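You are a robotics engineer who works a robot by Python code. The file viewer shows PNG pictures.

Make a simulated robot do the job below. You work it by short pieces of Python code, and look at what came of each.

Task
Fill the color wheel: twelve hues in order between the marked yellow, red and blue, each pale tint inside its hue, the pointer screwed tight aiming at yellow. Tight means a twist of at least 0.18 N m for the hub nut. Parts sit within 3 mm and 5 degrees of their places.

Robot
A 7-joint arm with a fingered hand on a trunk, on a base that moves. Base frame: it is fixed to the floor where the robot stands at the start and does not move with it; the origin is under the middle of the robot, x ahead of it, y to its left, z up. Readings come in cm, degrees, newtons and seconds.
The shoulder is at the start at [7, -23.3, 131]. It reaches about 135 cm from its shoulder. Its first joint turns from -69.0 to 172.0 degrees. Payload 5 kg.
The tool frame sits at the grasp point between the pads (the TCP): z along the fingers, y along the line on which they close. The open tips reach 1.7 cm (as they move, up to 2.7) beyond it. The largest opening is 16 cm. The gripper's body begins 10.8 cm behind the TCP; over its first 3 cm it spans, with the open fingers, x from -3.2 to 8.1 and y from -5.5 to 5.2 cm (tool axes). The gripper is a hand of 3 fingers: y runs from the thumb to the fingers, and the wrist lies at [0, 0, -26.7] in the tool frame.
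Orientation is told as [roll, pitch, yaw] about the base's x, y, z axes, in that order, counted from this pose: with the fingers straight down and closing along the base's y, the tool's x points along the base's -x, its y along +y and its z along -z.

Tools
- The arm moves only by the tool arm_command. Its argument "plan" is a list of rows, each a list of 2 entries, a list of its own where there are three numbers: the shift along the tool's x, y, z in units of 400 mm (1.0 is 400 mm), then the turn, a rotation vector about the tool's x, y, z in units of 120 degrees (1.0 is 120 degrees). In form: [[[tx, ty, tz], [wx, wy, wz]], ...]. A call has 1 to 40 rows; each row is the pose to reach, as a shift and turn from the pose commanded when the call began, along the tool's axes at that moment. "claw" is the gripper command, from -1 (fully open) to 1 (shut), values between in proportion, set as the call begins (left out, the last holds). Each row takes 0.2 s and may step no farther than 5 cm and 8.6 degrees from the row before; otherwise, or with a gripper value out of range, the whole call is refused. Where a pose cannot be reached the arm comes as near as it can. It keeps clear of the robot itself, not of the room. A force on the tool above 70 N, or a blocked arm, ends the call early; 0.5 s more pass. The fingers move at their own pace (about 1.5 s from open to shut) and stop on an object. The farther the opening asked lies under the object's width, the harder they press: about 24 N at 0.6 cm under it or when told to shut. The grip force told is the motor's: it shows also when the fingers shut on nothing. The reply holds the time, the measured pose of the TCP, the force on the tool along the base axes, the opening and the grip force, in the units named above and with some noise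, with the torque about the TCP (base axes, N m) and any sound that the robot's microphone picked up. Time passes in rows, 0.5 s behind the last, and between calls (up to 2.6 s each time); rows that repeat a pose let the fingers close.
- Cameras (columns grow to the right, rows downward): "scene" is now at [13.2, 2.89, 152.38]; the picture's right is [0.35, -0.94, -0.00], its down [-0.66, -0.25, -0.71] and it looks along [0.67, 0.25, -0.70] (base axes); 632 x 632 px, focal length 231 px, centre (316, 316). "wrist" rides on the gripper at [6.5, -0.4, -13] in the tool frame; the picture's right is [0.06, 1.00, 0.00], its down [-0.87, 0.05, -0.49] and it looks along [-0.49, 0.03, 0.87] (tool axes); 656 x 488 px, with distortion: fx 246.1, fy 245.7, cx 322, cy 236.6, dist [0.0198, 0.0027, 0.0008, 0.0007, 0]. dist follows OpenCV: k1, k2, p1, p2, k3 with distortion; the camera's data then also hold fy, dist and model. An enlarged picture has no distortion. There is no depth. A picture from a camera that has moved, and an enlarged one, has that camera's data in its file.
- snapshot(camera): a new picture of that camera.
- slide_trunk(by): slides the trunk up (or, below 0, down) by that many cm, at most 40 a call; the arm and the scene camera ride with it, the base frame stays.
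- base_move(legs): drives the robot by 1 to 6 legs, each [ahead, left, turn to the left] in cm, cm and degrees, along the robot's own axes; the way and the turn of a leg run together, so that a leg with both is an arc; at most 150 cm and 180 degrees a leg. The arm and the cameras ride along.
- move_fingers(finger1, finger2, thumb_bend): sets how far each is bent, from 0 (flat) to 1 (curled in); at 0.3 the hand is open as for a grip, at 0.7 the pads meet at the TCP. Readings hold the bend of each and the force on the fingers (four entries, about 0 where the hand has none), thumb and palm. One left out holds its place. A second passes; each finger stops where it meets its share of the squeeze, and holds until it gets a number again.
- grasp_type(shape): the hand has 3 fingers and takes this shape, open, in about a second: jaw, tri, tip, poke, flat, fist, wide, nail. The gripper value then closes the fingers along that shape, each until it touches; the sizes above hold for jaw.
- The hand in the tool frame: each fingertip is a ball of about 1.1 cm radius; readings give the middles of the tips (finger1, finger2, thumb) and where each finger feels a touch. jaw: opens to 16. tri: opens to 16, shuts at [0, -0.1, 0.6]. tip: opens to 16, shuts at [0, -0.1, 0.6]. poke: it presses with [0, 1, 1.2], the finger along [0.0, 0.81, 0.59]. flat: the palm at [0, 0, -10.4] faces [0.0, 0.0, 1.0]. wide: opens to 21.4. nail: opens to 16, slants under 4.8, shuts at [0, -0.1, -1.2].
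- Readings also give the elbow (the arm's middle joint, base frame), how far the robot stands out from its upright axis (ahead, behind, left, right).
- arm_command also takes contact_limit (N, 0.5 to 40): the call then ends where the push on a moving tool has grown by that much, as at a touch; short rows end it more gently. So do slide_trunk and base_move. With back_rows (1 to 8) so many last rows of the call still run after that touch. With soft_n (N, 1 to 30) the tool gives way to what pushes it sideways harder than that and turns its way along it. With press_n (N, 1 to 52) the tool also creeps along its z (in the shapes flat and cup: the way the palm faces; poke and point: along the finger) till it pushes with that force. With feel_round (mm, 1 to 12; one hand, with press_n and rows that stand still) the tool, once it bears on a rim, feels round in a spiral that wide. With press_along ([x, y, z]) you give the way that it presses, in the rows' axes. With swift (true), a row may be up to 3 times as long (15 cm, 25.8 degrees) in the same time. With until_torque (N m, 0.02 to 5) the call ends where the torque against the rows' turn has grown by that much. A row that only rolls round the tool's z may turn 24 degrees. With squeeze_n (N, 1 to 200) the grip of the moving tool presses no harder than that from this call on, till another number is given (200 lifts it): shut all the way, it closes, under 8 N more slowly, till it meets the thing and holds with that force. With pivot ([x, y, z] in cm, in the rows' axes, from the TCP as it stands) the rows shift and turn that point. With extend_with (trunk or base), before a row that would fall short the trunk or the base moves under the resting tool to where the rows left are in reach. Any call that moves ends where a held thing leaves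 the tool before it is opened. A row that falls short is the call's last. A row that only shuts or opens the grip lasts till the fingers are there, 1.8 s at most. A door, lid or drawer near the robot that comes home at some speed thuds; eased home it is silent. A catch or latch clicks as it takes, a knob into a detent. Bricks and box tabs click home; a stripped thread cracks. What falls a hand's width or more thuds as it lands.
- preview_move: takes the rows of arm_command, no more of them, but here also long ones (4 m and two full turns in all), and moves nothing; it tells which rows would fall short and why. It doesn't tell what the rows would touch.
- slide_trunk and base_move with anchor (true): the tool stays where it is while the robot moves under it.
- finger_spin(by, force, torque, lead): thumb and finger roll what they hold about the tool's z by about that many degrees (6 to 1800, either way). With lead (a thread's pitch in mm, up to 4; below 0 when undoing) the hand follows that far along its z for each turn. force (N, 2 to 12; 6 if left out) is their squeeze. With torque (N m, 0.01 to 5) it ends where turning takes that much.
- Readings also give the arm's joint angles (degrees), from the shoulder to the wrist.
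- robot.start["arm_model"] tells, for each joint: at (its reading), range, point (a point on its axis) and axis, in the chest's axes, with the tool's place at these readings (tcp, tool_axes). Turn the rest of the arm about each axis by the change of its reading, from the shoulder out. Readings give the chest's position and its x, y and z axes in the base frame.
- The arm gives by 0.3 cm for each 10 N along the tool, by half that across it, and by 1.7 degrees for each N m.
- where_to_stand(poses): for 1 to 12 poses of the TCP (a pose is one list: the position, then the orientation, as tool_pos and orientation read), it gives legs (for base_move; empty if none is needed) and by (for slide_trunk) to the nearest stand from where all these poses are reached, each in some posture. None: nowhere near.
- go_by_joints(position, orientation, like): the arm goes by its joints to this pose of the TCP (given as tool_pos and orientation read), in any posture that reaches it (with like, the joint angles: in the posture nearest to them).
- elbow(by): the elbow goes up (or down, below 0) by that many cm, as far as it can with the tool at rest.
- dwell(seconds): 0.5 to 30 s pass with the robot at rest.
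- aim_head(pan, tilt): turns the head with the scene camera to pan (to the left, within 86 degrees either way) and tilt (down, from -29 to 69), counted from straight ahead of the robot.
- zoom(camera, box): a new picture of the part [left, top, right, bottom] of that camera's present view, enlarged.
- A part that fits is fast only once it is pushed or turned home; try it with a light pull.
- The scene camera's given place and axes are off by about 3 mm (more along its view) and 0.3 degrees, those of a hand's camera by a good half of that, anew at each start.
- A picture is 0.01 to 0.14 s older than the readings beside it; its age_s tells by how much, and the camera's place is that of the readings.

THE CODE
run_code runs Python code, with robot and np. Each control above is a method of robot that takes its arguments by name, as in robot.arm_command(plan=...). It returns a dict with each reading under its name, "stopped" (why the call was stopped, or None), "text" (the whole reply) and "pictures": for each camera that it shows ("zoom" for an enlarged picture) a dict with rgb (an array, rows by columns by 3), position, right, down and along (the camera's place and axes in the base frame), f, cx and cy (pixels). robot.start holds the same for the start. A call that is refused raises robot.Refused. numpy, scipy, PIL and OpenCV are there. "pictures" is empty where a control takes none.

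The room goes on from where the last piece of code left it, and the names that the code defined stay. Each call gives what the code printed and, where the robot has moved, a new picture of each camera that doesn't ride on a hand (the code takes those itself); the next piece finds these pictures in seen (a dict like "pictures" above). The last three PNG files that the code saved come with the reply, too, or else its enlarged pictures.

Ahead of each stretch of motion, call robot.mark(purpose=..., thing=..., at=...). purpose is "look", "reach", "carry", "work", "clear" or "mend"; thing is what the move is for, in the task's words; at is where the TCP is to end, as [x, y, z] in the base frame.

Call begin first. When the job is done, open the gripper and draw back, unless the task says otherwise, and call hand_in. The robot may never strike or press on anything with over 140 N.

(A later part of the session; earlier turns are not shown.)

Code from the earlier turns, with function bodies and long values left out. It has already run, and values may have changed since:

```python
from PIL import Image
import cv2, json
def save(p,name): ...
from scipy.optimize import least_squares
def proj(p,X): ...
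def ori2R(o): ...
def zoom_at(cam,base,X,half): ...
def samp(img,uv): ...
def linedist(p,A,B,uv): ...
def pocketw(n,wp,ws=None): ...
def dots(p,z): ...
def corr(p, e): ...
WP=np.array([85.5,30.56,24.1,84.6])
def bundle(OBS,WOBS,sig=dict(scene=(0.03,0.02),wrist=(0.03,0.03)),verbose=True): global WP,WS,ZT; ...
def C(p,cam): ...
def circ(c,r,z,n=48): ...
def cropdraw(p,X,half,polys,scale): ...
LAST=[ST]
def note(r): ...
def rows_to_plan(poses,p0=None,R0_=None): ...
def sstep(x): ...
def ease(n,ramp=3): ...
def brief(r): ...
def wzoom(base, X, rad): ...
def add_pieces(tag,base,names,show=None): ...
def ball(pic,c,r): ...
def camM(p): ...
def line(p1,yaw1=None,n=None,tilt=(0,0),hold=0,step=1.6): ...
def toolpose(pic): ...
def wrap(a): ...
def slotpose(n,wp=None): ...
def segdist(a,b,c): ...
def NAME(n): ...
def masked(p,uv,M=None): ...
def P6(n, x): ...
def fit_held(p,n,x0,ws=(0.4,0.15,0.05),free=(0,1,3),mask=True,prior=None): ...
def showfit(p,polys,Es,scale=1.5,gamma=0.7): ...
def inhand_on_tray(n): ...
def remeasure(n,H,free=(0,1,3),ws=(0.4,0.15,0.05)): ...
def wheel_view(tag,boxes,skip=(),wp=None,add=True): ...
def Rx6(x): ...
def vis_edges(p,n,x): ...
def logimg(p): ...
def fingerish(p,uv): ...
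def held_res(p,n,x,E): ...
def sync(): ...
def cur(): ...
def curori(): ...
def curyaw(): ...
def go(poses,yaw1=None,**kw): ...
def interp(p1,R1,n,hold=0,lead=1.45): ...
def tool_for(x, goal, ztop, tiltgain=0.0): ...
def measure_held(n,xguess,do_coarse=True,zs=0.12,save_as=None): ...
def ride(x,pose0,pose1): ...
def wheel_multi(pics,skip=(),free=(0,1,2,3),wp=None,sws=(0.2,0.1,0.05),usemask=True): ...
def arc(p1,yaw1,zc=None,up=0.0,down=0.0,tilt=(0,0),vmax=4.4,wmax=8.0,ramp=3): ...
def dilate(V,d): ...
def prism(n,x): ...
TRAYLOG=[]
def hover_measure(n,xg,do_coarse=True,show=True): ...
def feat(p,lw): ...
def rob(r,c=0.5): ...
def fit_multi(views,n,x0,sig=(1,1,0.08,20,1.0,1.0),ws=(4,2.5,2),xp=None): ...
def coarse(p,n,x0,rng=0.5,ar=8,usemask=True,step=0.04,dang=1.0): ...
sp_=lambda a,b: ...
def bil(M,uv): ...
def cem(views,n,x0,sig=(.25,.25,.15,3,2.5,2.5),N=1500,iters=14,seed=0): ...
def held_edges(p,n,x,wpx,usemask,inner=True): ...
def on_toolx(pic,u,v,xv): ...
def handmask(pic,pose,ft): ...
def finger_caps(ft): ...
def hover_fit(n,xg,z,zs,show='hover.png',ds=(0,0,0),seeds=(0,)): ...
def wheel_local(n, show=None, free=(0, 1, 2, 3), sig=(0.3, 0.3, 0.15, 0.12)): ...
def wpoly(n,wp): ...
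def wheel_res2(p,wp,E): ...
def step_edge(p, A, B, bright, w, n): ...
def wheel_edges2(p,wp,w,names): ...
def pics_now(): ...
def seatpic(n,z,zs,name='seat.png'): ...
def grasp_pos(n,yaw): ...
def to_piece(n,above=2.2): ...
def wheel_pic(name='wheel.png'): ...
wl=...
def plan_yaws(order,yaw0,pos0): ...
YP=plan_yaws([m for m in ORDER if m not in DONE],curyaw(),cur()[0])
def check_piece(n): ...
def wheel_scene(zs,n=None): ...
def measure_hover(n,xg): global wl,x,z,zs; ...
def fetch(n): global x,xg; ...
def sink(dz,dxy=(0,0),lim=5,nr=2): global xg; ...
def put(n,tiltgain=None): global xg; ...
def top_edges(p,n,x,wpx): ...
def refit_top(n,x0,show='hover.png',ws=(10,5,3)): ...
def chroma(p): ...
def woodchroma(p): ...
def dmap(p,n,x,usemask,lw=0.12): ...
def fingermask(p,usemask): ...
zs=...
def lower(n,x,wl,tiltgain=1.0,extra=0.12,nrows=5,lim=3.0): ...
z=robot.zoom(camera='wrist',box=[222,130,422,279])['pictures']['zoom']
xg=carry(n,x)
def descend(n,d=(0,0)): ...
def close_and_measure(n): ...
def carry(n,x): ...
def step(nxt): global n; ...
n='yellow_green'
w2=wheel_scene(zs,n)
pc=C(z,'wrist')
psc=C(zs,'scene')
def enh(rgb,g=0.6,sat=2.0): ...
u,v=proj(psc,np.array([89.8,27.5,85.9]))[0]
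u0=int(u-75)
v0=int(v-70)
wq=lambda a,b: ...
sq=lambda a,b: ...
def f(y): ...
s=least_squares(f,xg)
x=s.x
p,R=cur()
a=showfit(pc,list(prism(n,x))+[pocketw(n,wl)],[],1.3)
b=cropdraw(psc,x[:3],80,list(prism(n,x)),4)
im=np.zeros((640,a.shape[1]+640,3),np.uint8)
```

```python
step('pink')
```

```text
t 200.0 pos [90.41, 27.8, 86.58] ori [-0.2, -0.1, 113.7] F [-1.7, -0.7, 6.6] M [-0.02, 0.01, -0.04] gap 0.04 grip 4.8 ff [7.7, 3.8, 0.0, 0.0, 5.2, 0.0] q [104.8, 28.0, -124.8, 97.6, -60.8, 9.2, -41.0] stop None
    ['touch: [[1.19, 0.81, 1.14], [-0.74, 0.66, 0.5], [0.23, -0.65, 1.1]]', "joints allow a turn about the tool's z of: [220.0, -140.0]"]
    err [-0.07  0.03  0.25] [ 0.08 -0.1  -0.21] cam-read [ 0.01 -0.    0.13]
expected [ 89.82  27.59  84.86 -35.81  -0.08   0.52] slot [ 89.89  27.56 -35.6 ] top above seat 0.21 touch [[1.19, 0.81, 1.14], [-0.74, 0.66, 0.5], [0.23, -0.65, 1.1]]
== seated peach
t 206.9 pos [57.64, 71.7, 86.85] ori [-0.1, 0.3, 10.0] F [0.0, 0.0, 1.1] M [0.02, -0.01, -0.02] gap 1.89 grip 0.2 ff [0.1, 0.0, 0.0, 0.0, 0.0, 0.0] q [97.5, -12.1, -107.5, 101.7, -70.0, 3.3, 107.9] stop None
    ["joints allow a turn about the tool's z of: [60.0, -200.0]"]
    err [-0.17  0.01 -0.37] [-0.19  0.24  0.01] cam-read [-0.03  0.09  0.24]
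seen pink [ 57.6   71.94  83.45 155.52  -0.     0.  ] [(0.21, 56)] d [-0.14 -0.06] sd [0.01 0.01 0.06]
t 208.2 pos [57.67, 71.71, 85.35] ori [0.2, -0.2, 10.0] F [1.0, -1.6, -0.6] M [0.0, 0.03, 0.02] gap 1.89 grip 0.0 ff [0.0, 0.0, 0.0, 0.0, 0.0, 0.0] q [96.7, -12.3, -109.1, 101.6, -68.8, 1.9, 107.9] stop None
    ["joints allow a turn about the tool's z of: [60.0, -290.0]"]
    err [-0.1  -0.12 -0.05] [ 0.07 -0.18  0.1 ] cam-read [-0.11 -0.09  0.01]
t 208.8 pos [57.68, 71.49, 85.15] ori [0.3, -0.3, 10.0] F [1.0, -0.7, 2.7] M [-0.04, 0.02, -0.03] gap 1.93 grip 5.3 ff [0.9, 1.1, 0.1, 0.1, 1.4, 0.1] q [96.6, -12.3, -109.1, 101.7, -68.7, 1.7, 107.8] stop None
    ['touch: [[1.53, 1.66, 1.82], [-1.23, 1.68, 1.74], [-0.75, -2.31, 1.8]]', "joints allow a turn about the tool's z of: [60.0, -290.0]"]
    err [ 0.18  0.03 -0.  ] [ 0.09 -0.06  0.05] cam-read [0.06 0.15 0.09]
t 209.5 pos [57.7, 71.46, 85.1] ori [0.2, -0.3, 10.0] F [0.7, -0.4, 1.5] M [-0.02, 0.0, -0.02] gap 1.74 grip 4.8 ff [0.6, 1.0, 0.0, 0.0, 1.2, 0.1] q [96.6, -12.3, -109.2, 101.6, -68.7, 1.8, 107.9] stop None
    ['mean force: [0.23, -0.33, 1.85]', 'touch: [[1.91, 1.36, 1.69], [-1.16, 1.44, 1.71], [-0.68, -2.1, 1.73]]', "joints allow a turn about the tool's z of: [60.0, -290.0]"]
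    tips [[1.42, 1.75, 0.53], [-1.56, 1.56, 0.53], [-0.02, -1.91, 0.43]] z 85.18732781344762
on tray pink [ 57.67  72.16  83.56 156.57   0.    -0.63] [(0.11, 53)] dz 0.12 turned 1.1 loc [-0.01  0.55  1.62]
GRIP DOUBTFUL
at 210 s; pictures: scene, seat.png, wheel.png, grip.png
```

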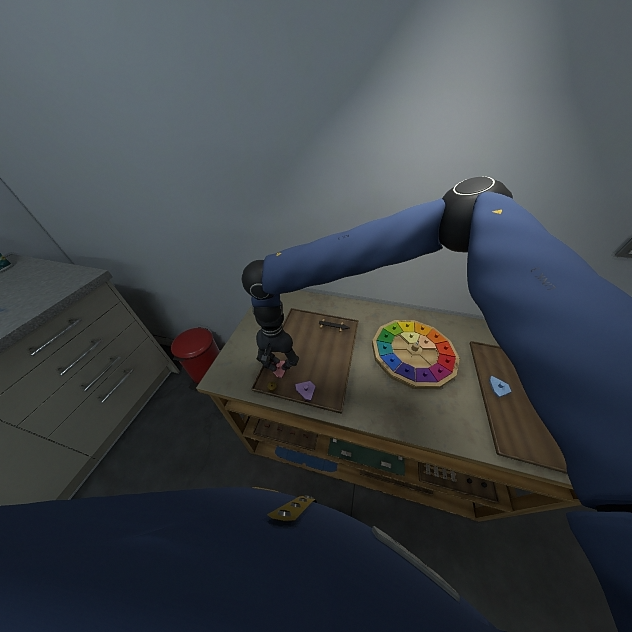

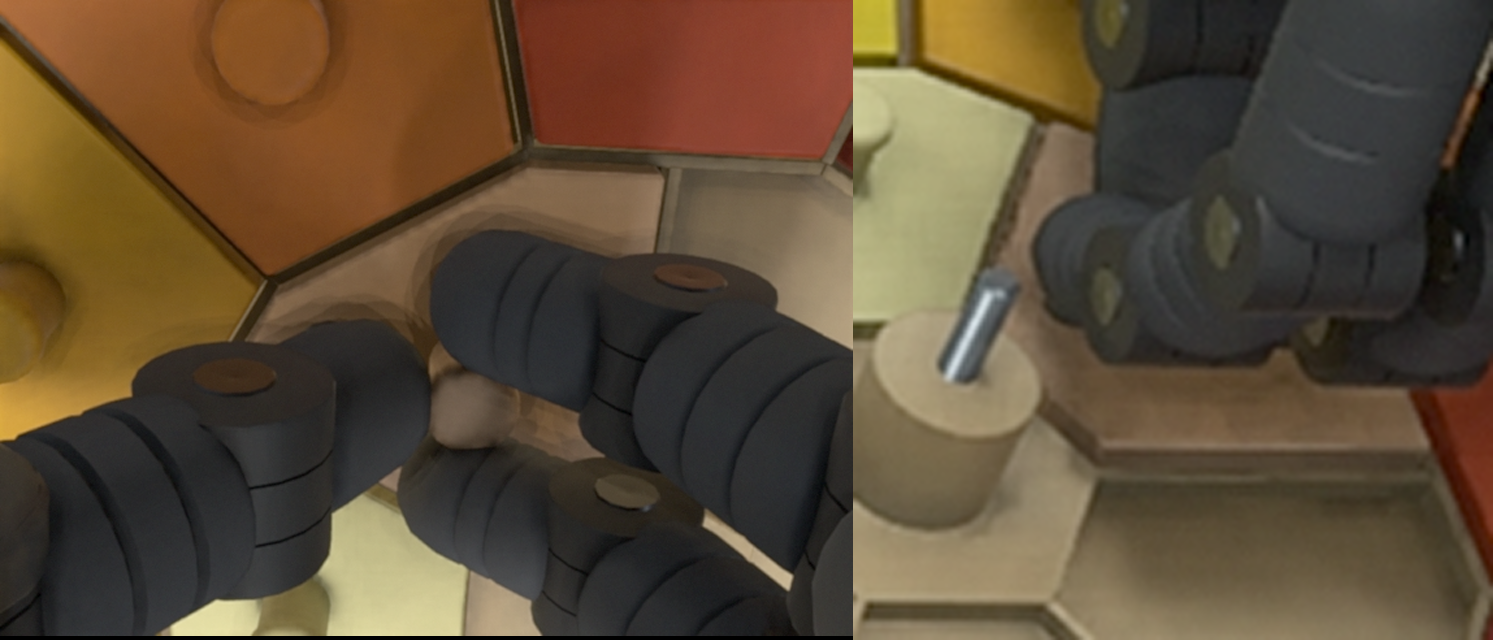

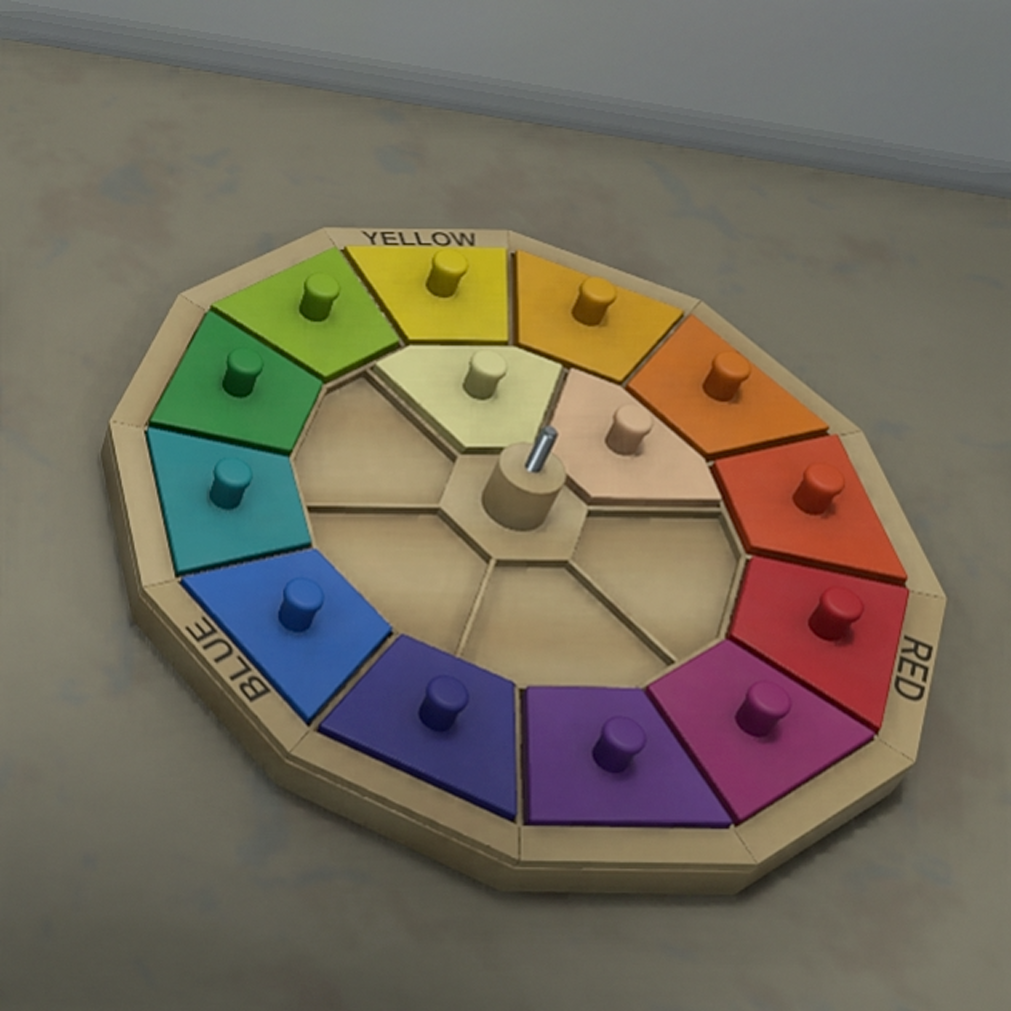

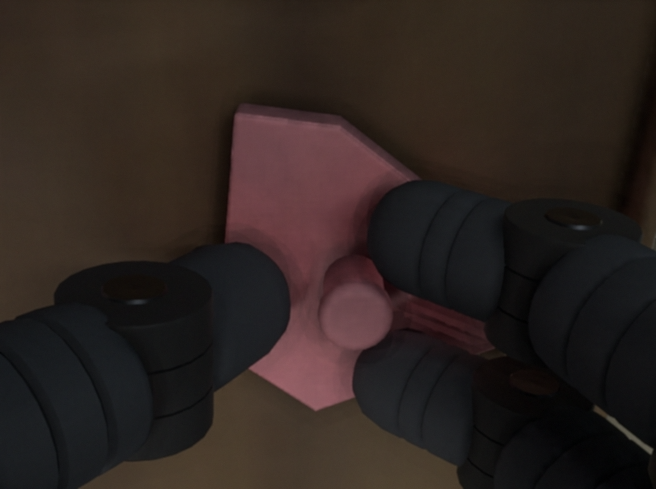

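```python
p0,Ra=cur();g=p0+Ra@[0,0.33,0]+[0,0,0.17]
robot.mark(purpose='mend',thing=NAME(n),at=[float(v) for v in g])
r=go([(g,Ra)]*2,claw=0.74);print(r['fingertips'])
ff=r['finger forces']
if ff[0]+ff[1]+ff[4]<0.5 and r['tool_pos'][2]>85.3:
    p0,Ra=cur();r=go([(p0-[0,0,r['tool_pos'][2]-85.25],Ra)])
ok,x=close_and_measure(n);print(ok);save(TRAYLOG[-1][1],'grip.png')
```

```text
t 210.4 pos [57.65, 71.91, 85.32] ori [0.2, -0.2, 10.0] F [-0.2, -1.1, -0.1] M [0.0, 0.05, -0.01] gap 2.03 grip 0.1 ff [0.1, 0.0, 0.1, 0.0, 0.1, 0.1] q [96.7, -12.6, -109.0, 101.2, -68.9, 2.1, 107.8] stop None
    ["joints allow a turn about the tool's z of: [60.0, -290.0]"]
    err [0.06 0.03 0.05] [ 0.04  0.03 -0.01] cam-read [0.11 0.06 0.09]
[[1.41, 1.95, 0.59], [-1.5, 1.99, 0.62], [0.04, -2.27, 0.5]]
t 210.7 pos [57.65, 71.91, 85.32] ori [0.2, -0.2, 10.0] F [0.2, 0.5, 0.0] M [-0.01, -0.01, 0.03] gap 2.07 grip 0.0 ff [0.0, 0.0, 0.0, 0.0, 0.0, 0.0] q [96.7, -12.6, -109.0, 101.2, -68.9, 2.1, 107.8] stop None
    ["joints allow a turn about the tool's z of: [60.0, -290.0]"]
    err [-0.01  0.    0.06] [ 0.   -0.01  0.  ] cam-read [0.1  0.06 0.08]
t 212.2 pos [57.66, 72.0, 85.31] ori [0.1, -0.2, 10.0] F [0.6, -0.8, 0.6] M [0.0, -0.01, -0.01] gap 0.25 grip 4.8 ff [2.3, 1.8, 0.1, 0.0, 3.1, 0.1] q [96.6, -12.7, -109.0, 101.1, -68.9, 2.0, 107.8] stop None
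    ['mean force: [0.06, 0.22, 0.34]', 'touch: [[0.7, 0.69, 0.49], [-0.6, 0.66, 0.5], [0.06, -0.48, 0.8]]', "joints allow a turn about the tool's z of: [60.0, -290.0]"]
    tips [[1.48, 1.01, 0.62], [-1.54, 0.85, 0.61], [0.0, -1.27, 0.41]] z 85.22127003734013
on tray pink [ 57.51  72.48  83.5  159.19   0.2   -0.15] [(0.17, 54)] dz 0.06 turned 3.7 loc [0.02 0.49 1.72]
True
at 212 s; pictures: scene, grip.png
```

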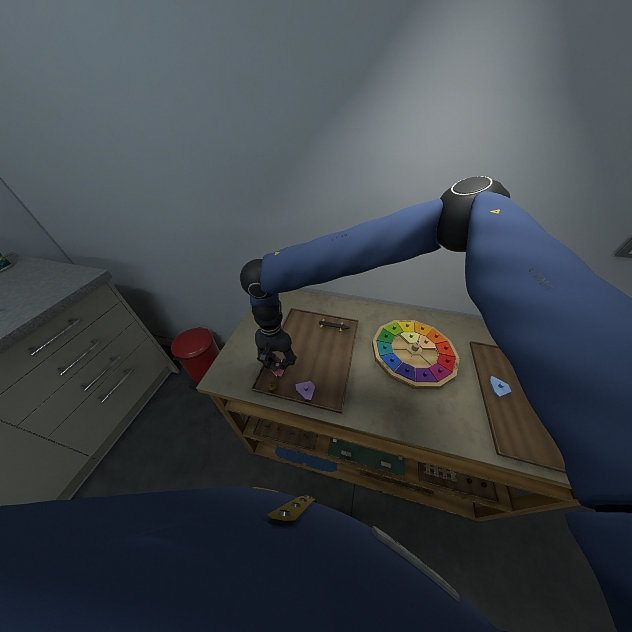

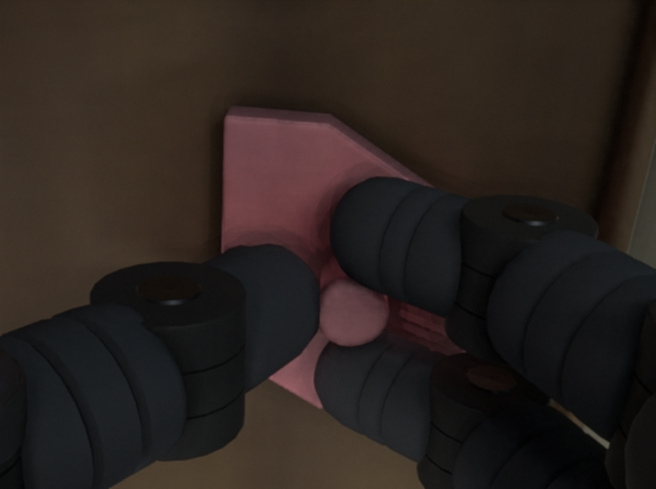

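```python
def descend(n,d=(0,0)):
    yw=YP[n][0];g=grasp_pos(n,yw)+np.r_[d,0];p0,_=cur();R1=ori2R([0,0,yw])
    g[2]=p0[2]+85.24-(0.75*LAST[0]['tool_pos'][2]+0.25*(p0[2]-0.07))
    kw=dict(claw=0.745) if LAST[0]['finger_gap']>1.82 else {}
    r=go([(np.r_[g[:2],p0[2]+s*(g[2]-p0[2])],R1) for s in (0.35,0.75,0.94,1)],**kw)
    for i in range(2):
        ff=r['finger forces']
        if ff[0]+ff[1]+ff[4]>0.6 or r['tool_pos'][2]<85.31: break
        p0,Ra=cur();r=go([(p0-[0,0,0.11],Ra)])
    return r
xg=carry(n,x);print('    tips',LAST[0]['fingertips'])
measure_hover(n,xg)
```

```text
t 217.3 pos [85.25, 25.55, 88.06] ori [-0.2, 0.1, 115.0] F [0.3, -0.4, 0.0] M [-0.01, -0.02, -0.01] gap 0.14 grip 4.8 ff [2.3, 2.2, 0.0, 0.1, 2.6, 0.1] q [107.1, 32.0, -124.8, 106.4, -61.8, 6.4, -38.8] stop None
    ['touch: [[0.65, 0.59, 0.53], [-0.7, 0.53, 0.52], [0.01, -0.17, 0.5]]', "joints allow a turn about the tool's z of: [210.0, -140.0]"]
    err [-0.06  0.09  0.21] [ 0.   -0.22 -0.07] cam-read [-0.05  0.12  0.05]
    tips [[1.49, 0.9, 0.5], [-1.49, 0.83, 0.66], [0.03, -1.13, 0.41]]
wheel here [85.19 30.83 24.39 84.4 ] d [-0.18 -0.01  0.07  0.08] sd [0.01 0.   0.07 0.01] n 165 med 0.27
wheel in scene [85.36 30.85 24.35 84.33] 206 0.11
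search [ 84.76  25.51  86.21 -94.24   0.75  -1.11] 45.4 
joint [ 84.76  25.51  86.2  -94.31   1.07  -1.69] [(0.36, 56), (0.31, 119)] sd [0.01 0.01 0.03 0.25 0.78 0.6 ] 
expected [ 84.77  25.44  86.33 -95.76  -0.06  -0.07] loc [-0.04  0.48  1.91]
slot [ 84.65  25.35 -95.61]
at 217 s; pictures: scene, hover.png
```

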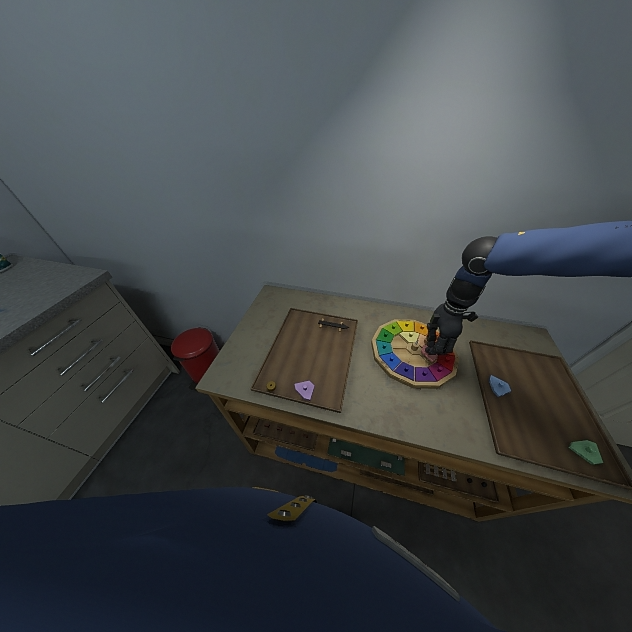

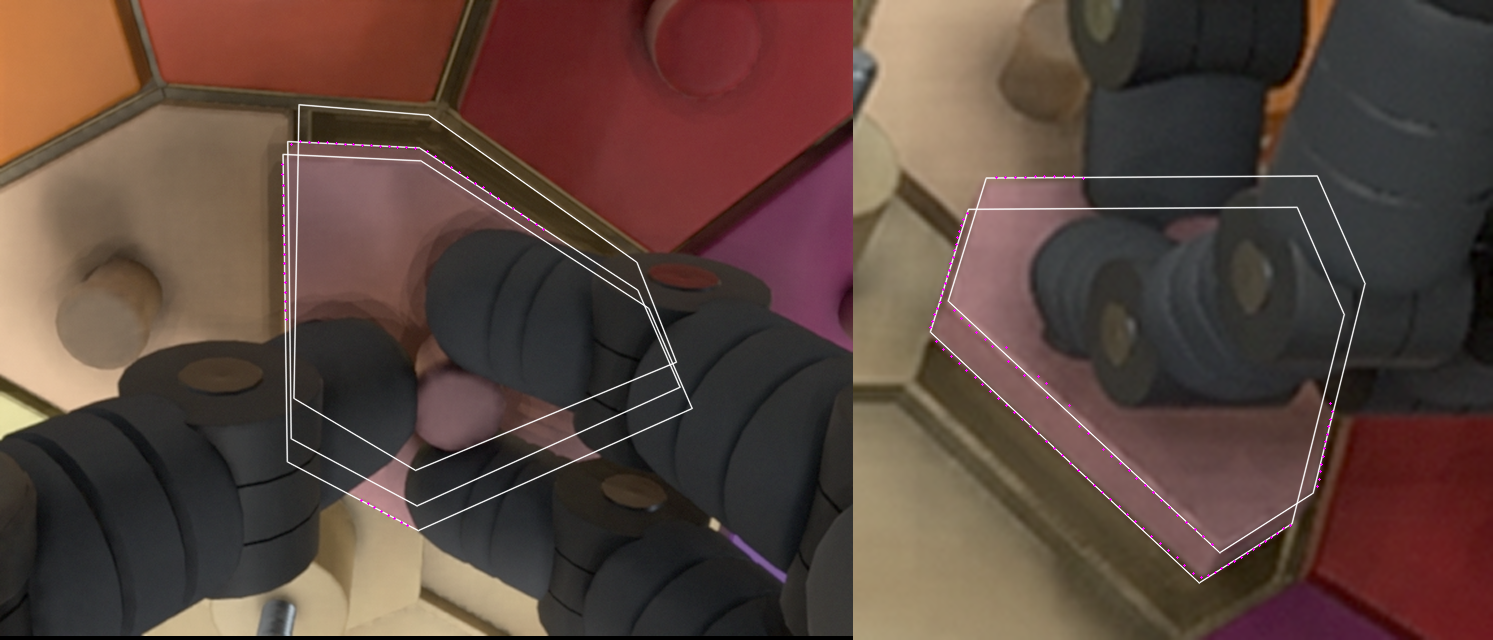

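```python
step('lavender')
```

```text
t 218.6 pos [85.08, 25.29, 86.56] ori [-0.1, 0.0, 114.2] F [-0.6, 1.0, 1.3] M [-0.01, -0.03, -0.05] gap 0.14 grip 4.9 ff [2.5, 2.8, 0.0, 0.0, 4.2, 0.0] q [105.8, 32.2, -124.9, 106.0, -61.3, 5.5, -38.3] stop None
    ['touch: [[0.68, 0.59, 0.51], [-0.75, 0.58, 0.51], [-0.01, -0.56, 0.86]]', "joints allow a turn about the tool's z of: [210.0, -140.0]"]
    err [ 0.09 -0.12 -0.03] [-0.04  0.03  0.29] cam-read [ 0.09  0.08 -0.02]
expected [ 84.74  25.23  84.63 -95.33   1.    -1.68] slot [ 84.65  25.35 -95.61] top above seat -0.07 touch [[0.68, 0.59, 0.51], [-0.75, 0.58, 0.51], [-0.01, -0.56, 0.86]]
== seated pink
t 223.2 pos [54.84, 60.09, 87.75] ori [0.3, 0.0, 124.7] F [-0.4, 0.1, 0.2] M [-0.02, -0.01, 0.0] gap 1.66 grip 0.1 ff [0.1, 0.1, 0.1, 0.1, 0.1, 0.1] q [102.1, -4.0, -111.6, 118.2, -64.8, 0.5, 0.0] stop None
    ["joints allow a turn about the tool's z of: [170.0, -180.0]"]
    err [0.2  0.15 0.23] [-0.24  0.13 -0.31] cam-read [ 0.04  0.08 -0.06]
seen lavender [ 54.44  59.84  83.48 160.08  -0.    -0.  ] [(0.62, 60)] d [-0.07 -0.05] sd [0.01 0.01 0.06]
t 224.2 pos [54.53, 59.92, 85.29] ori [-0.2, 0.0, 125.3] F [0.9, 0.0, 5.4] M [0.0, 0.01, 0.03] gap 1.66 grip 0.0 ff [0.0, 3.3, 0.0, 0.1, 2.5, 0.1] q [100.3, -4.5, -113.3, 117.8, -64.2, -2.2, -0.8] stop None
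    ['touch: [-, [-1.24, 1.72, 1.86], [0.11, -2.25, 1.91]]', "joints allow a turn about the tool's z of: [170.0, -180.0]"]
    err [ 0.03 -0.05  0.1 ] [ 0.08 -0.27  0.11] cam-read [0.14 0.01 0.02]
t 225.3 pos [54.56, 59.9, 85.28] ori [-0.4, -0.3, 125.1] F [1.2, 1.5, 6.1] M [0.08, -0.14, 0.02] gap 0.06 grip 4.8 ff [2.0, 1.8, 0.0, 0.1, 9.0, 0.0] q [100.2, -4.3, -113.3, 117.9, -64.0, -2.2, -0.9] stop None
    ['mean force: [0.89, 0.59, 6.4]', 'touch: [[0.78, 0.63, 0.55], [-0.76, 0.57, 0.61], [0.26, -1.09, 1.44]]', "joints allow a turn about the tool's z of: [170.0, -180.0]"]
    tips [[1.52, 0.93, 0.56], [-1.52, 0.92, 0.65], [-0.05, -1.31, 0.48]] z 85.3120581207443
on tray lavender [ 54.45  59.74  83.59 159.38  -0.23  -0.07] [(0.37, 48)] dz 0.15 turned 0.0 loc [0.02 0.43 1.71]
t 229.2 pos [80.21, 28.81, 87.65] ori [0.2, -0.2, 169.8] F [0.0, -0.9, 0.4] M [0.03, -0.02, 0.0] gap 0.0 grip 4.9 ff [3.1, 3.0, 0.1, 0.1, 3.3, 0.0] q [109.4, 28.7, -128.1, 112.3, -57.9, 5.5, -85.8] stop None
    ['touch: [[0.83, 0.69, 0.68], [-0.8, 0.81, 0.94], [0.17, -0.2, 0.67]]', "joints allow a turn about the tool's z of: [260.0, -90.0]"]
    err [-0.16 -0.17 -0.31] [-0.14  0.19 -0.21] cam-read [0.04 0.01 0.03]
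    tips [[1.53, 0.85, 0.67], [-1.52, 0.92, 0.65], [0.0, -1.08, 0.36]]
wheel here [85.26 30.68 24.28 84.33] d [-0.11 -0.16 -0.03  0.01] sd [0.01 0.   0.07 0.01] n 206 med 0.3
wheel in scene [85.37 30.84 24.39 84.33] 166 0.09
search [  80.04   28.19   85.74 -157.59    0.53    1.14] 42.9 
joint [  80.01   28.23   85.74 -157.62    0.91    0.7 ] [(0.07, 36), (0.21, 128)] sd [0.01 0.01 0.03 0.28 0.62 0.78] 
expected [  80.18   28.38   85.81 -155.9    -0.61   -0.09] loc [-0.12  0.62  1.94]
slot [  80.24   28.41 -155.72]
at 229 s; pictures: scene, seat.png, wheel.png, hover.png
```

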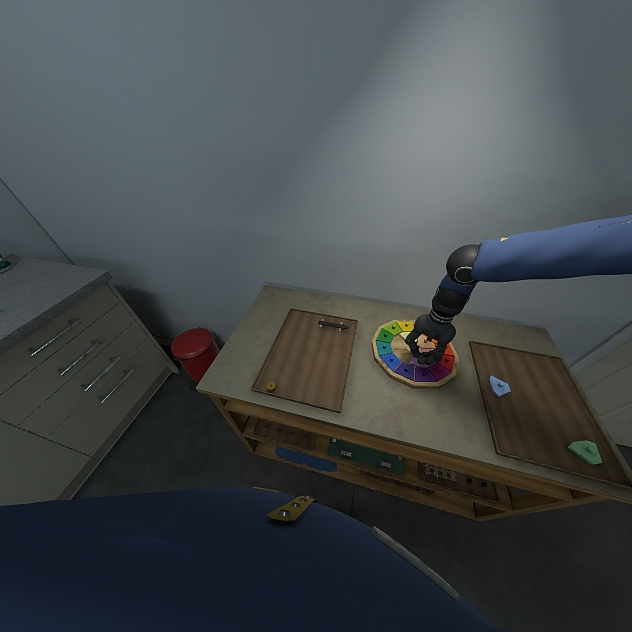

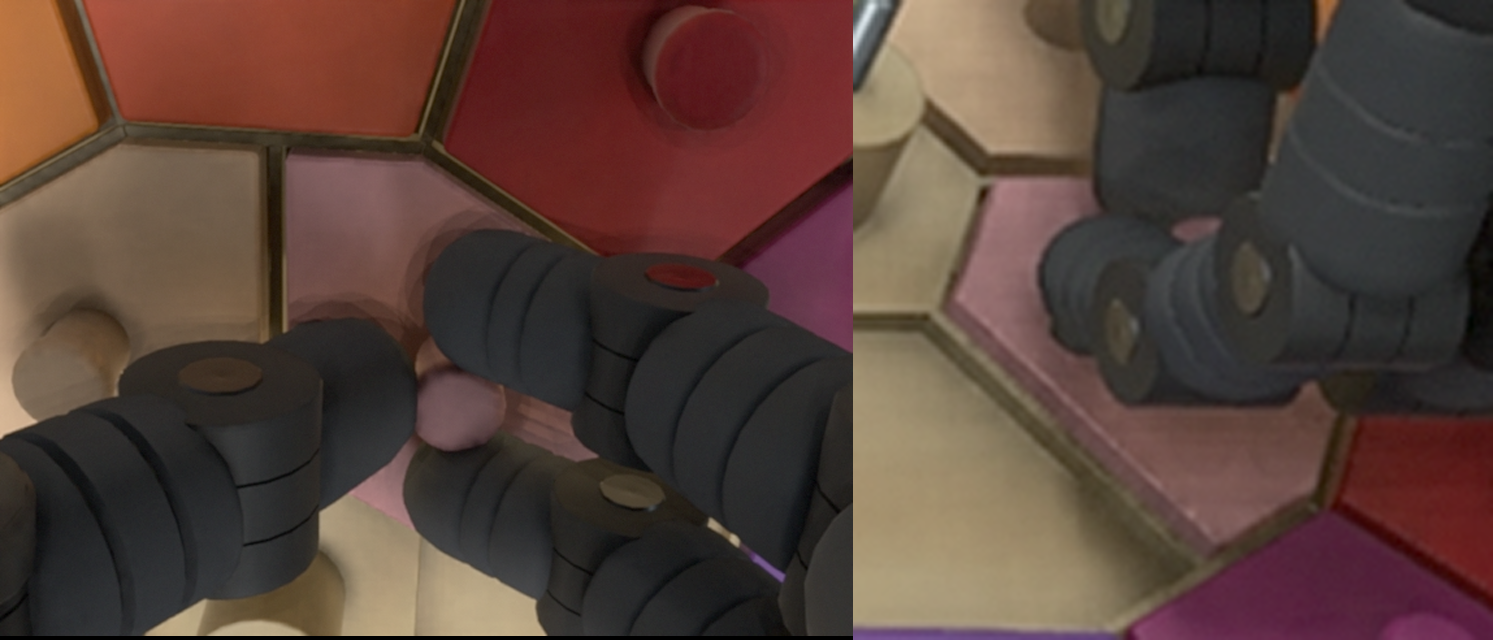

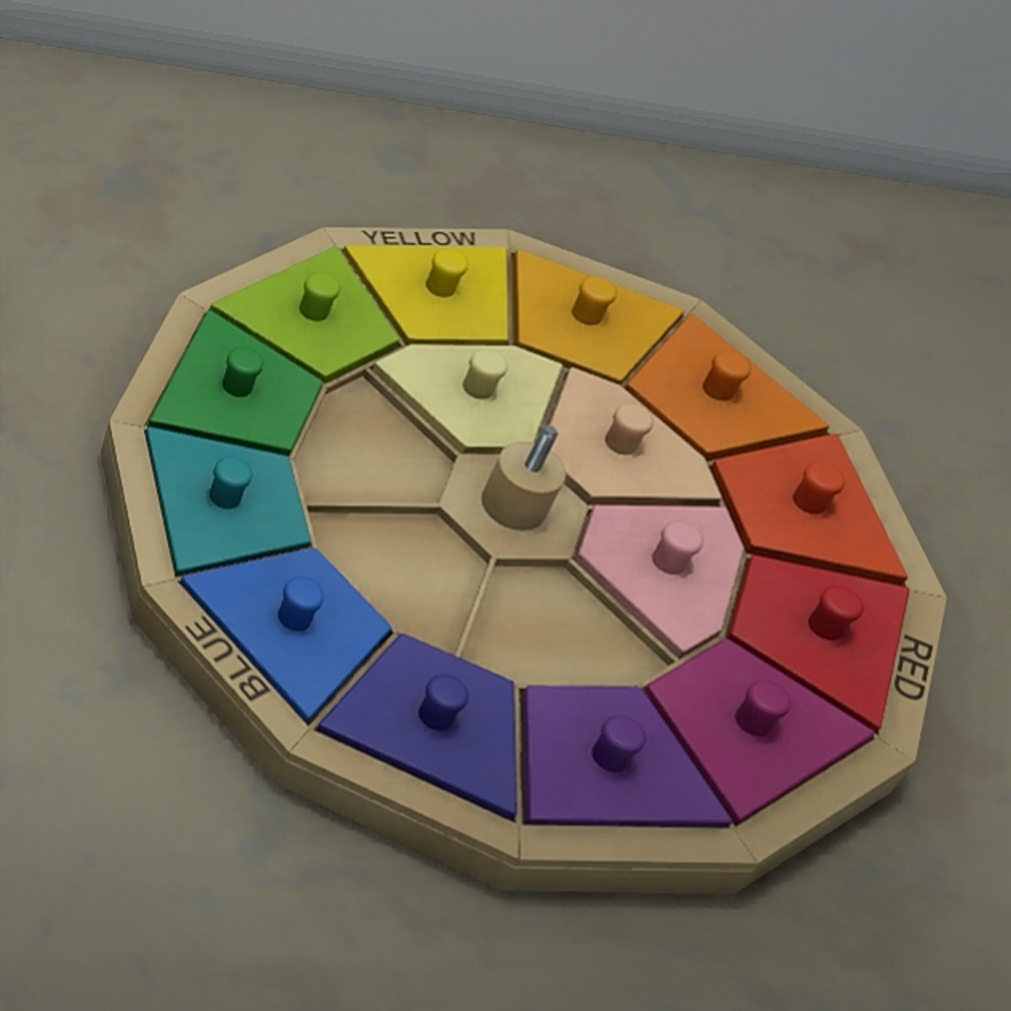

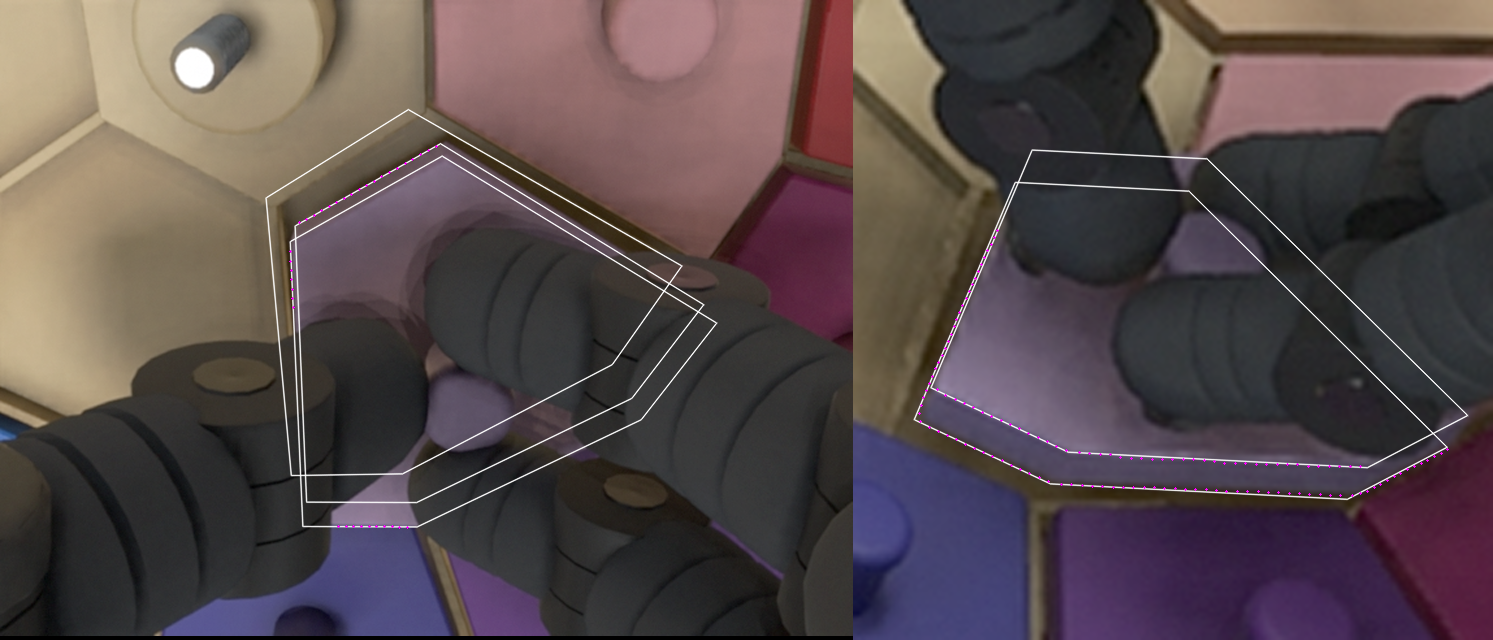

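```python
HUBV=[]
def keep_hub():
    base=sync();zz=zoom_at('wrist',base,np.r_[WP[:2],87],54.7);HUBV.append((zz,wl.copy()))
keep_hub()
step('light_blue');keep_hub()
```

```text
t 230.6 pos [80.35, 29.12, 86.55] ori [0.0, -0.4, 171.6] F [0.0, -1.5, -0.2] M [-0.02, -0.04, -0.02] gap 0.0 grip 4.7 ff [3.5, 3.0, 0.1, 0.1, 2.6, 0.0] q [106.5, 29.5, -125.0, 111.4, -60.4, 4.2, -88.6] stop None
    ['touch: [[0.75, 0.65, 0.72], [-0.88, 0.6, 0.69], [-0.07, -0.05, 0.5]]', "joints allow a turn about the tool's z of: [260.0, -90.0]"]
    err [0.13 0.21 0.24] [0.15 0.1  0.02] cam-read [0.24 0.09 0.22]
expected [  80.37   28.63   84.83 -155.69    1.03    0.83] slot [  80.24   28.41 -155.72] top above seat 0.2 touch [[0.75, 0.65, 0.72], [-0.88, 0.6, 0.69], [-0.07, -0.05, 0.5]]
== seated lavender
t 234.9 pos [82.25, 3.24, 87.19] ori [-0.2, -0.1, 105.2] F [0.0, 0.1, 0.3] M [-0.01, -0.01, 0.01] gap 1.68 grip 0.1 ff [0.0, 0.0, 0.0, 0.1, 0.0, 0.0] q [106.8, 54.8, -124.1, 109.6, -67.7, 2.0, -48.3] stop None
    ["joints allow a turn about the tool's z of: [220.0, -120.0]"]
    err [-0.15 -0.07 -0.24] [ 0.04 -0.22  0.35] cam-read [ 0.19 -0.02  0.03]
seen light_blue [ 82.34   3.13  83.47 103.5   -0.    -0.  ] [(0.32, 41)] d [-0.04 -0.11] sd [0.01 0.01 0.06]
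t 236.0 pos [82.58, 3.15, 85.24] ori [0.3, 0.0, 104.8] F [0.8, 1.0, 2.9] M [0.02, -0.01, 0.02] gap 1.69 grip 0.0 ff [0.1, 0.0, 0.1, 0.0, 1.9, 0.1] q [105.0, 54.3, -124.2, 108.3, -66.8, 1.4, -48.4] stop None
    ['touch: [-, -, [0.0, -2.2, 1.96]]', "joints allow a turn about the tool's z of: [220.0, -120.0]"]
    err [ 0.1  -0.09  0.11] [-0.13  0.29 -0.19] cam-read [ 0.08 -0.03  0.15]
t 237.6 pos [82.54, 3.18, 85.15] ori [0.3, 0.0, 104.8] F [0.0, 0.3, 2.1] M [0.01, -0.02, 0.02] gap 0.14 grip 4.9 ff [3.1, 2.8, 0.0, 0.0, 4.2, 0.0] q [105.0, 54.3, -124.3, 108.3, -66.8, 1.4, -48.4] stop None
    ['mean force: [0.19, 0.15, 1.92]', 'touch: [[0.72, 0.77, 0.52], [-0.68, 0.84, 0.42], [-0.11, -0.47, 0.93]]', "joints allow a turn about the tool's z of: [220.0, -120.0]"]
    tips [[1.52, 1.07, 0.6], [-1.5, 0.97, 0.6], [-0.03, -1.1, 0.41]] z 85.26105960098917
on tray light_blue [ 81.99   3.09  83.58 103.09  -0.06  -0.64] [(0.64, 46)] dz 0.14 turned -1.5 loc [0.01 0.62 1.68]
t 241.7 pos [81.2, 34.42, 87.95] ori [-0.2, -0.1, 145.9] F [0.7, 0.4, -0.9] M [0.01, 0.02, -0.03] gap 0.13 grip 4.9 ff [2.8, 2.9, 0.0, 0.0, 3.1, 0.0] q [103.1, 26.6, -117.8, 108.5, -65.7, 4.1, -61.3] stop None
    ['touch: [[0.66, 0.82, 0.55], [-0.69, 0.73, 0.45], [-0.06, -0.16, 0.57]]', "joints allow a turn about the tool's z of: [230.0, -120.0]"]
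    err [ 0.18 -0.16 -0.13] [ 0.14 -0.1  -0.14] cam-read [ 0.21  0.   -0.14]
    tips [[1.52, 1.07, 0.6], [-1.57, 0.97, 0.5], [-0.03, -1.1, 0.41]]
wheel here [85.32 30.73 24.3  84.21] d [-0.05 -0.11 -0.01 -0.11] sd [0.01 0.01 0.09 0.01] n 123 med 0.2
wheel in scene [85.39 30.83 24.41 84.33] 136 0.18
search [ 80.99  33.9   85.92 144.08   0.19  -0.99] 41.1 
joint [ 80.99  33.92  85.92 144.06   0.14  -1.04] [(0.11, 41), (0.14, 119)] sd [0.01 0.01 0.02 0.28 0.71 0.8 ] 
expected [ 81.08  33.91  85.99 144.17   0.77  -0.77] loc [-0.07  0.66  1.88]
slot [  80.84   33.95 -215.7 ]
at 242 s; pictures: scene, seat.png, wheel.png, hover.png
```

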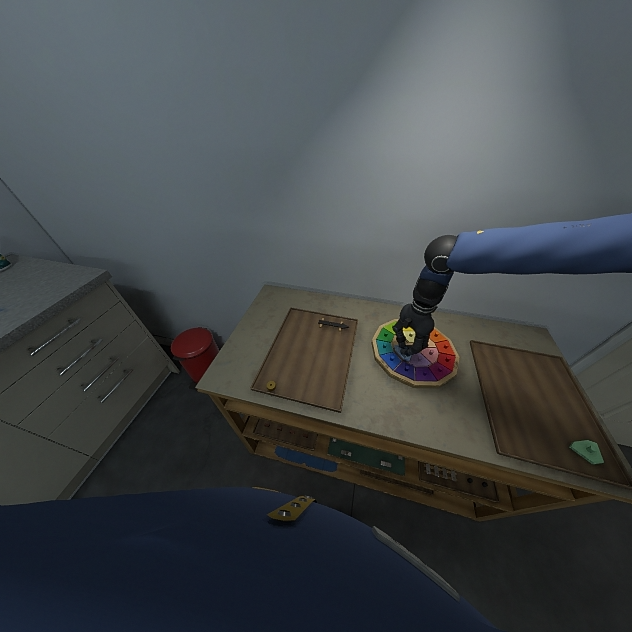

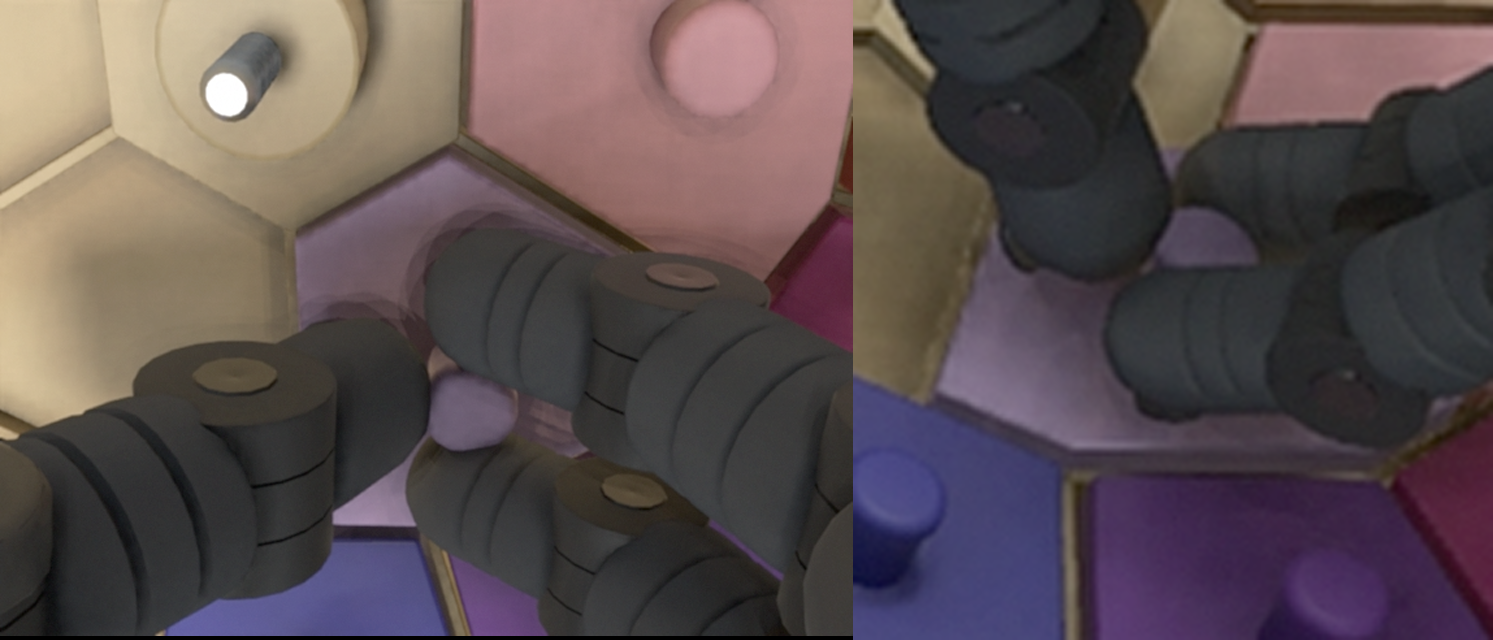

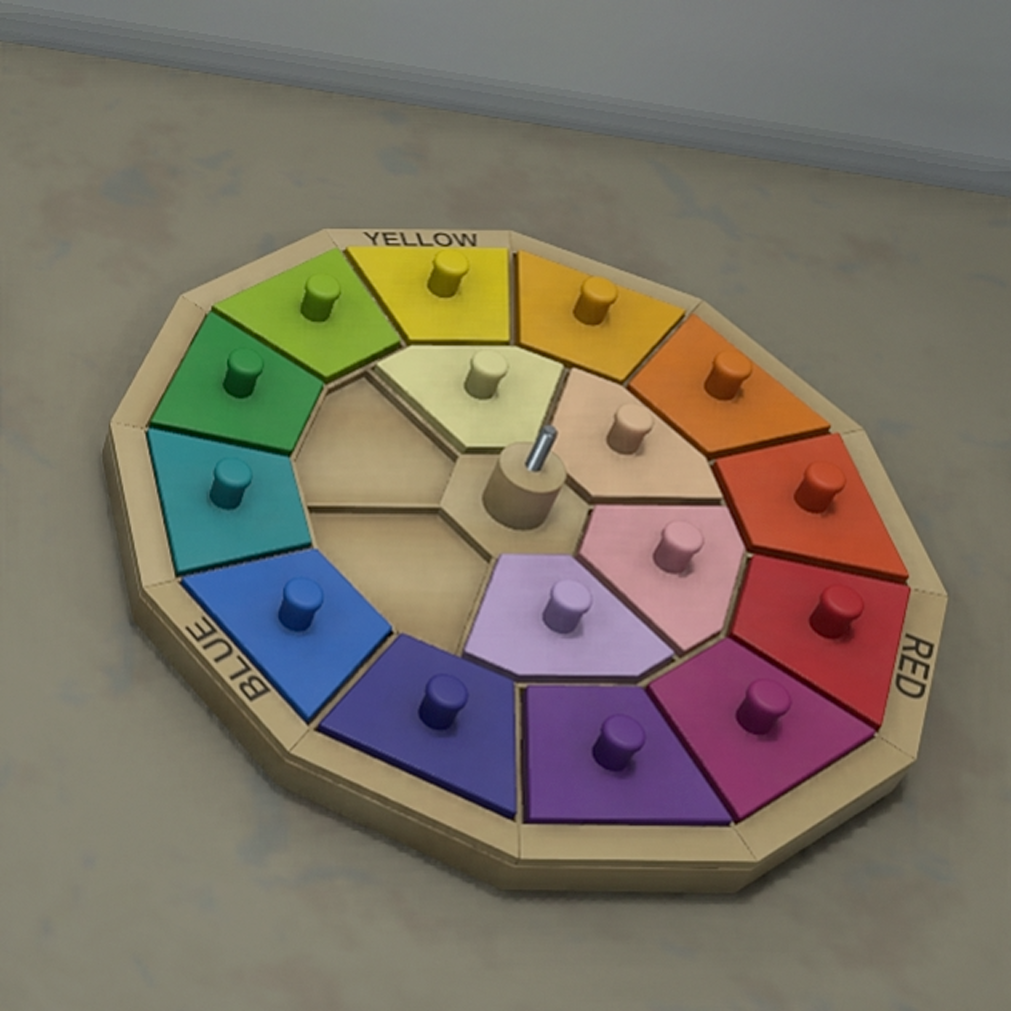

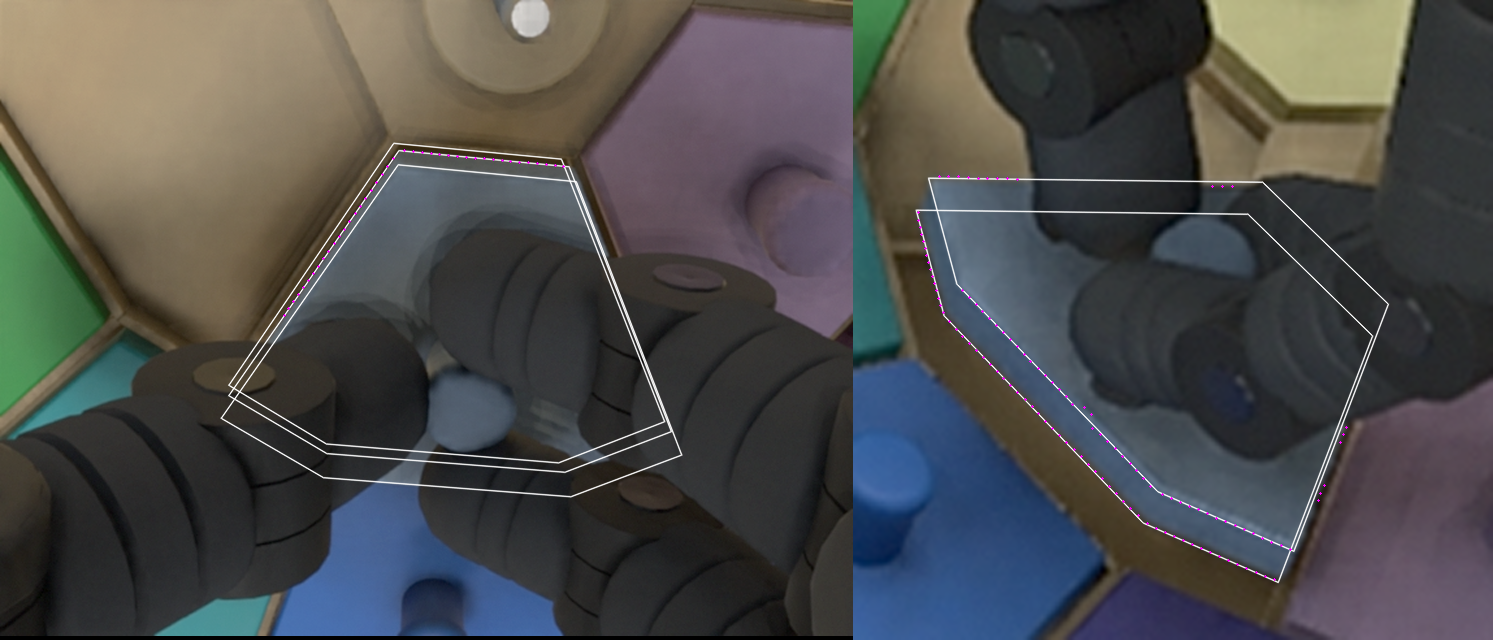

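```python
step('pale_green')
```

```text
t 243.0 pos [81.12, 34.44, 86.66] ori [-0.2, -0.1, 146.0] F [1.1, 0.3, 4.5] M [0.01, 0.08, 0.03] gap 0.17 grip 5.5 ff [4.3, 5.7, 0.0, 0.1, 4.9, 0.1] q [102.2, 26.3, -118.6, 108.1, -64.7, 3.2, -61.5] stop None
    ['touch: [[0.71, 0.79, 0.54], [-1.48, 0.67, 1.08], [0.02, -0.26, 0.58]]', "joints allow a turn about the tool's z of: [230.0, -120.0]"]
    err [ 0.   -0.04  0.26] [ 0.09 -0.03 -0.3 ] cam-read [ 0.13 -0.03 -0.04]
expected [ 80.84  33.91  84.74 144.     0.23  -1.07] slot [  80.84   33.95 -215.7 ] top above seat 0.22 touch [[0.71, 0.79, 0.54], [-1.48, 0.67, 1.08], [0.02, -0.26, 0.58]]
== seated light_blue
t 249.2 pos [71.26, -16.49, 87.78] ori [-0.3, 0.1, 65.2] F [0.0, 0.3, 1.0] M [0.0, -0.01, 0.0] gap 1.61 grip 0.1 ff [0.0, 0.0, 0.0, 0.0, 0.1, 0.0] q [111.2, 79.3, -124.4, 114.1, -76.1, -2.6, -27.2] stop None
    ["joints allow a turn about the tool's z of: [200.0, -140.0]"]
    err [0.25 0.11 0.35] [-0.21 -0.24  0.23] cam-read [ 0.16 -0.03  0.03]
seen pale_green [ 71.01 -16.63  83.53  31.41  -0.01  -0.  ] [(0.46, 66)] d [ 0.04 -0.09] sd [0.01 0.01 0.05]
t 250.3 pos [71.02, -16.66, 85.33] ori [-0.3, 0.1, 65.2] F [0.5, 1.4, 2.6] M [-0.01, -0.04, 0.04] gap 1.65 grip 0.1 ff [0.4, 0.0, 0.0, 0.0, 2.9, 0.0] q [110.1, 78.9, -126.8, 113.3, -72.9, -3.7, -27.9] stop None
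    ['touch: [[1.38, 1.64, 1.87], -, [-0.16, -2.32, 1.9]]', "joints allow a turn about the tool's z of: [200.0, -140.0]"]
    err [-0.04  0.09  0.11] [-0.17 -0.02  0.3 ] cam-read [0.14 0.05 0.06]
t 251.4 pos [71.07, -16.64, 85.31] ori [-0.3, 0.1, 65.2] F [1.3, -1.3, 4.3] M [-0.04, -0.09, 0.04] gap 0.17 grip 5.1 ff [1.8, 1.2, 0.0, 0.1, 7.2, 0.0] q [110.1, 78.8, -126.8, 113.3, -72.8, -3.7, -27.8] stop None
    ['mean force: [0.55, -0.29, 4.38]', 'touch: [[0.79, 0.66, 0.81], [-0.65, 0.68, 0.59], [-0.14, -1.1, 1.54]]', "joints allow a turn about the tool's z of: [200.0, -140.0]"]
    tips [[1.47, 0.99, 0.57], [-1.52, 0.97, 0.68], [-0.02, -1.28, 0.53]] z 85.29676951062277
on tray pale_green [ 70.77 -16.56  83.5   31.05   0.14  -0.11] [(0.12, 62)] dz 0.05 turned 0.1 loc [0.   0.45 1.8 ]
t 256.2 pos [86.44, 36.48, 87.8] ori [0.2, -0.5, 118.2] F [-0.1, 1.2, -0.3] M [-0.01, -0.01, 0.0] gap 0.1 grip 5.1 ff [3.1, 2.0, 0.1, 0.0, 3.1, 0.0] q [101.5, 23.6, -116.9, 99.8, -66.2, 6.8, -38.5] stop None
    ['touch: [[0.65, 0.69, 0.71], [-0.55, 0.75, 0.52], [-0.07, -0.2, 0.59]]', "joints allow a turn about the tool's z of: [210.0, -140.0]"]
    err [ 0.07 -0.14 -0.06] [ 0.24  0.44 -0.32] cam-read [-0.07 -0.07  0.12]
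    tips [[1.47, 0.99, 0.57], [-1.52, 0.97, 0.68], [0.02, -1.04, 0.49]]
wheel here [85.16 30.76 24.32 84.43] d [-0.21 -0.08  0.01  0.1 ] sd [0.01 0.02 0.11 0.01] n 59 med 0.06
wheel in scene [85.37 30.84 24.37 84.33] 135 0.08
search [85.8  36.19 86.   85.98  0.79  0.78] 50.8 
joint [85.79 36.18 86.02 85.86  0.83 -0.3 ] [(0.09, 58), (0.22, 123)] sd [0.01 0.01 0.02 0.27 0.77 0.52] 
expected [85.96 36.2  86.07 84.    0.51  0.72] loc [-0.06  0.61  1.9 ]
slot [  85.71   36.24 -275.68]
at 256 s; pictures: scene, seat.png, wheel.png, hover.png
```

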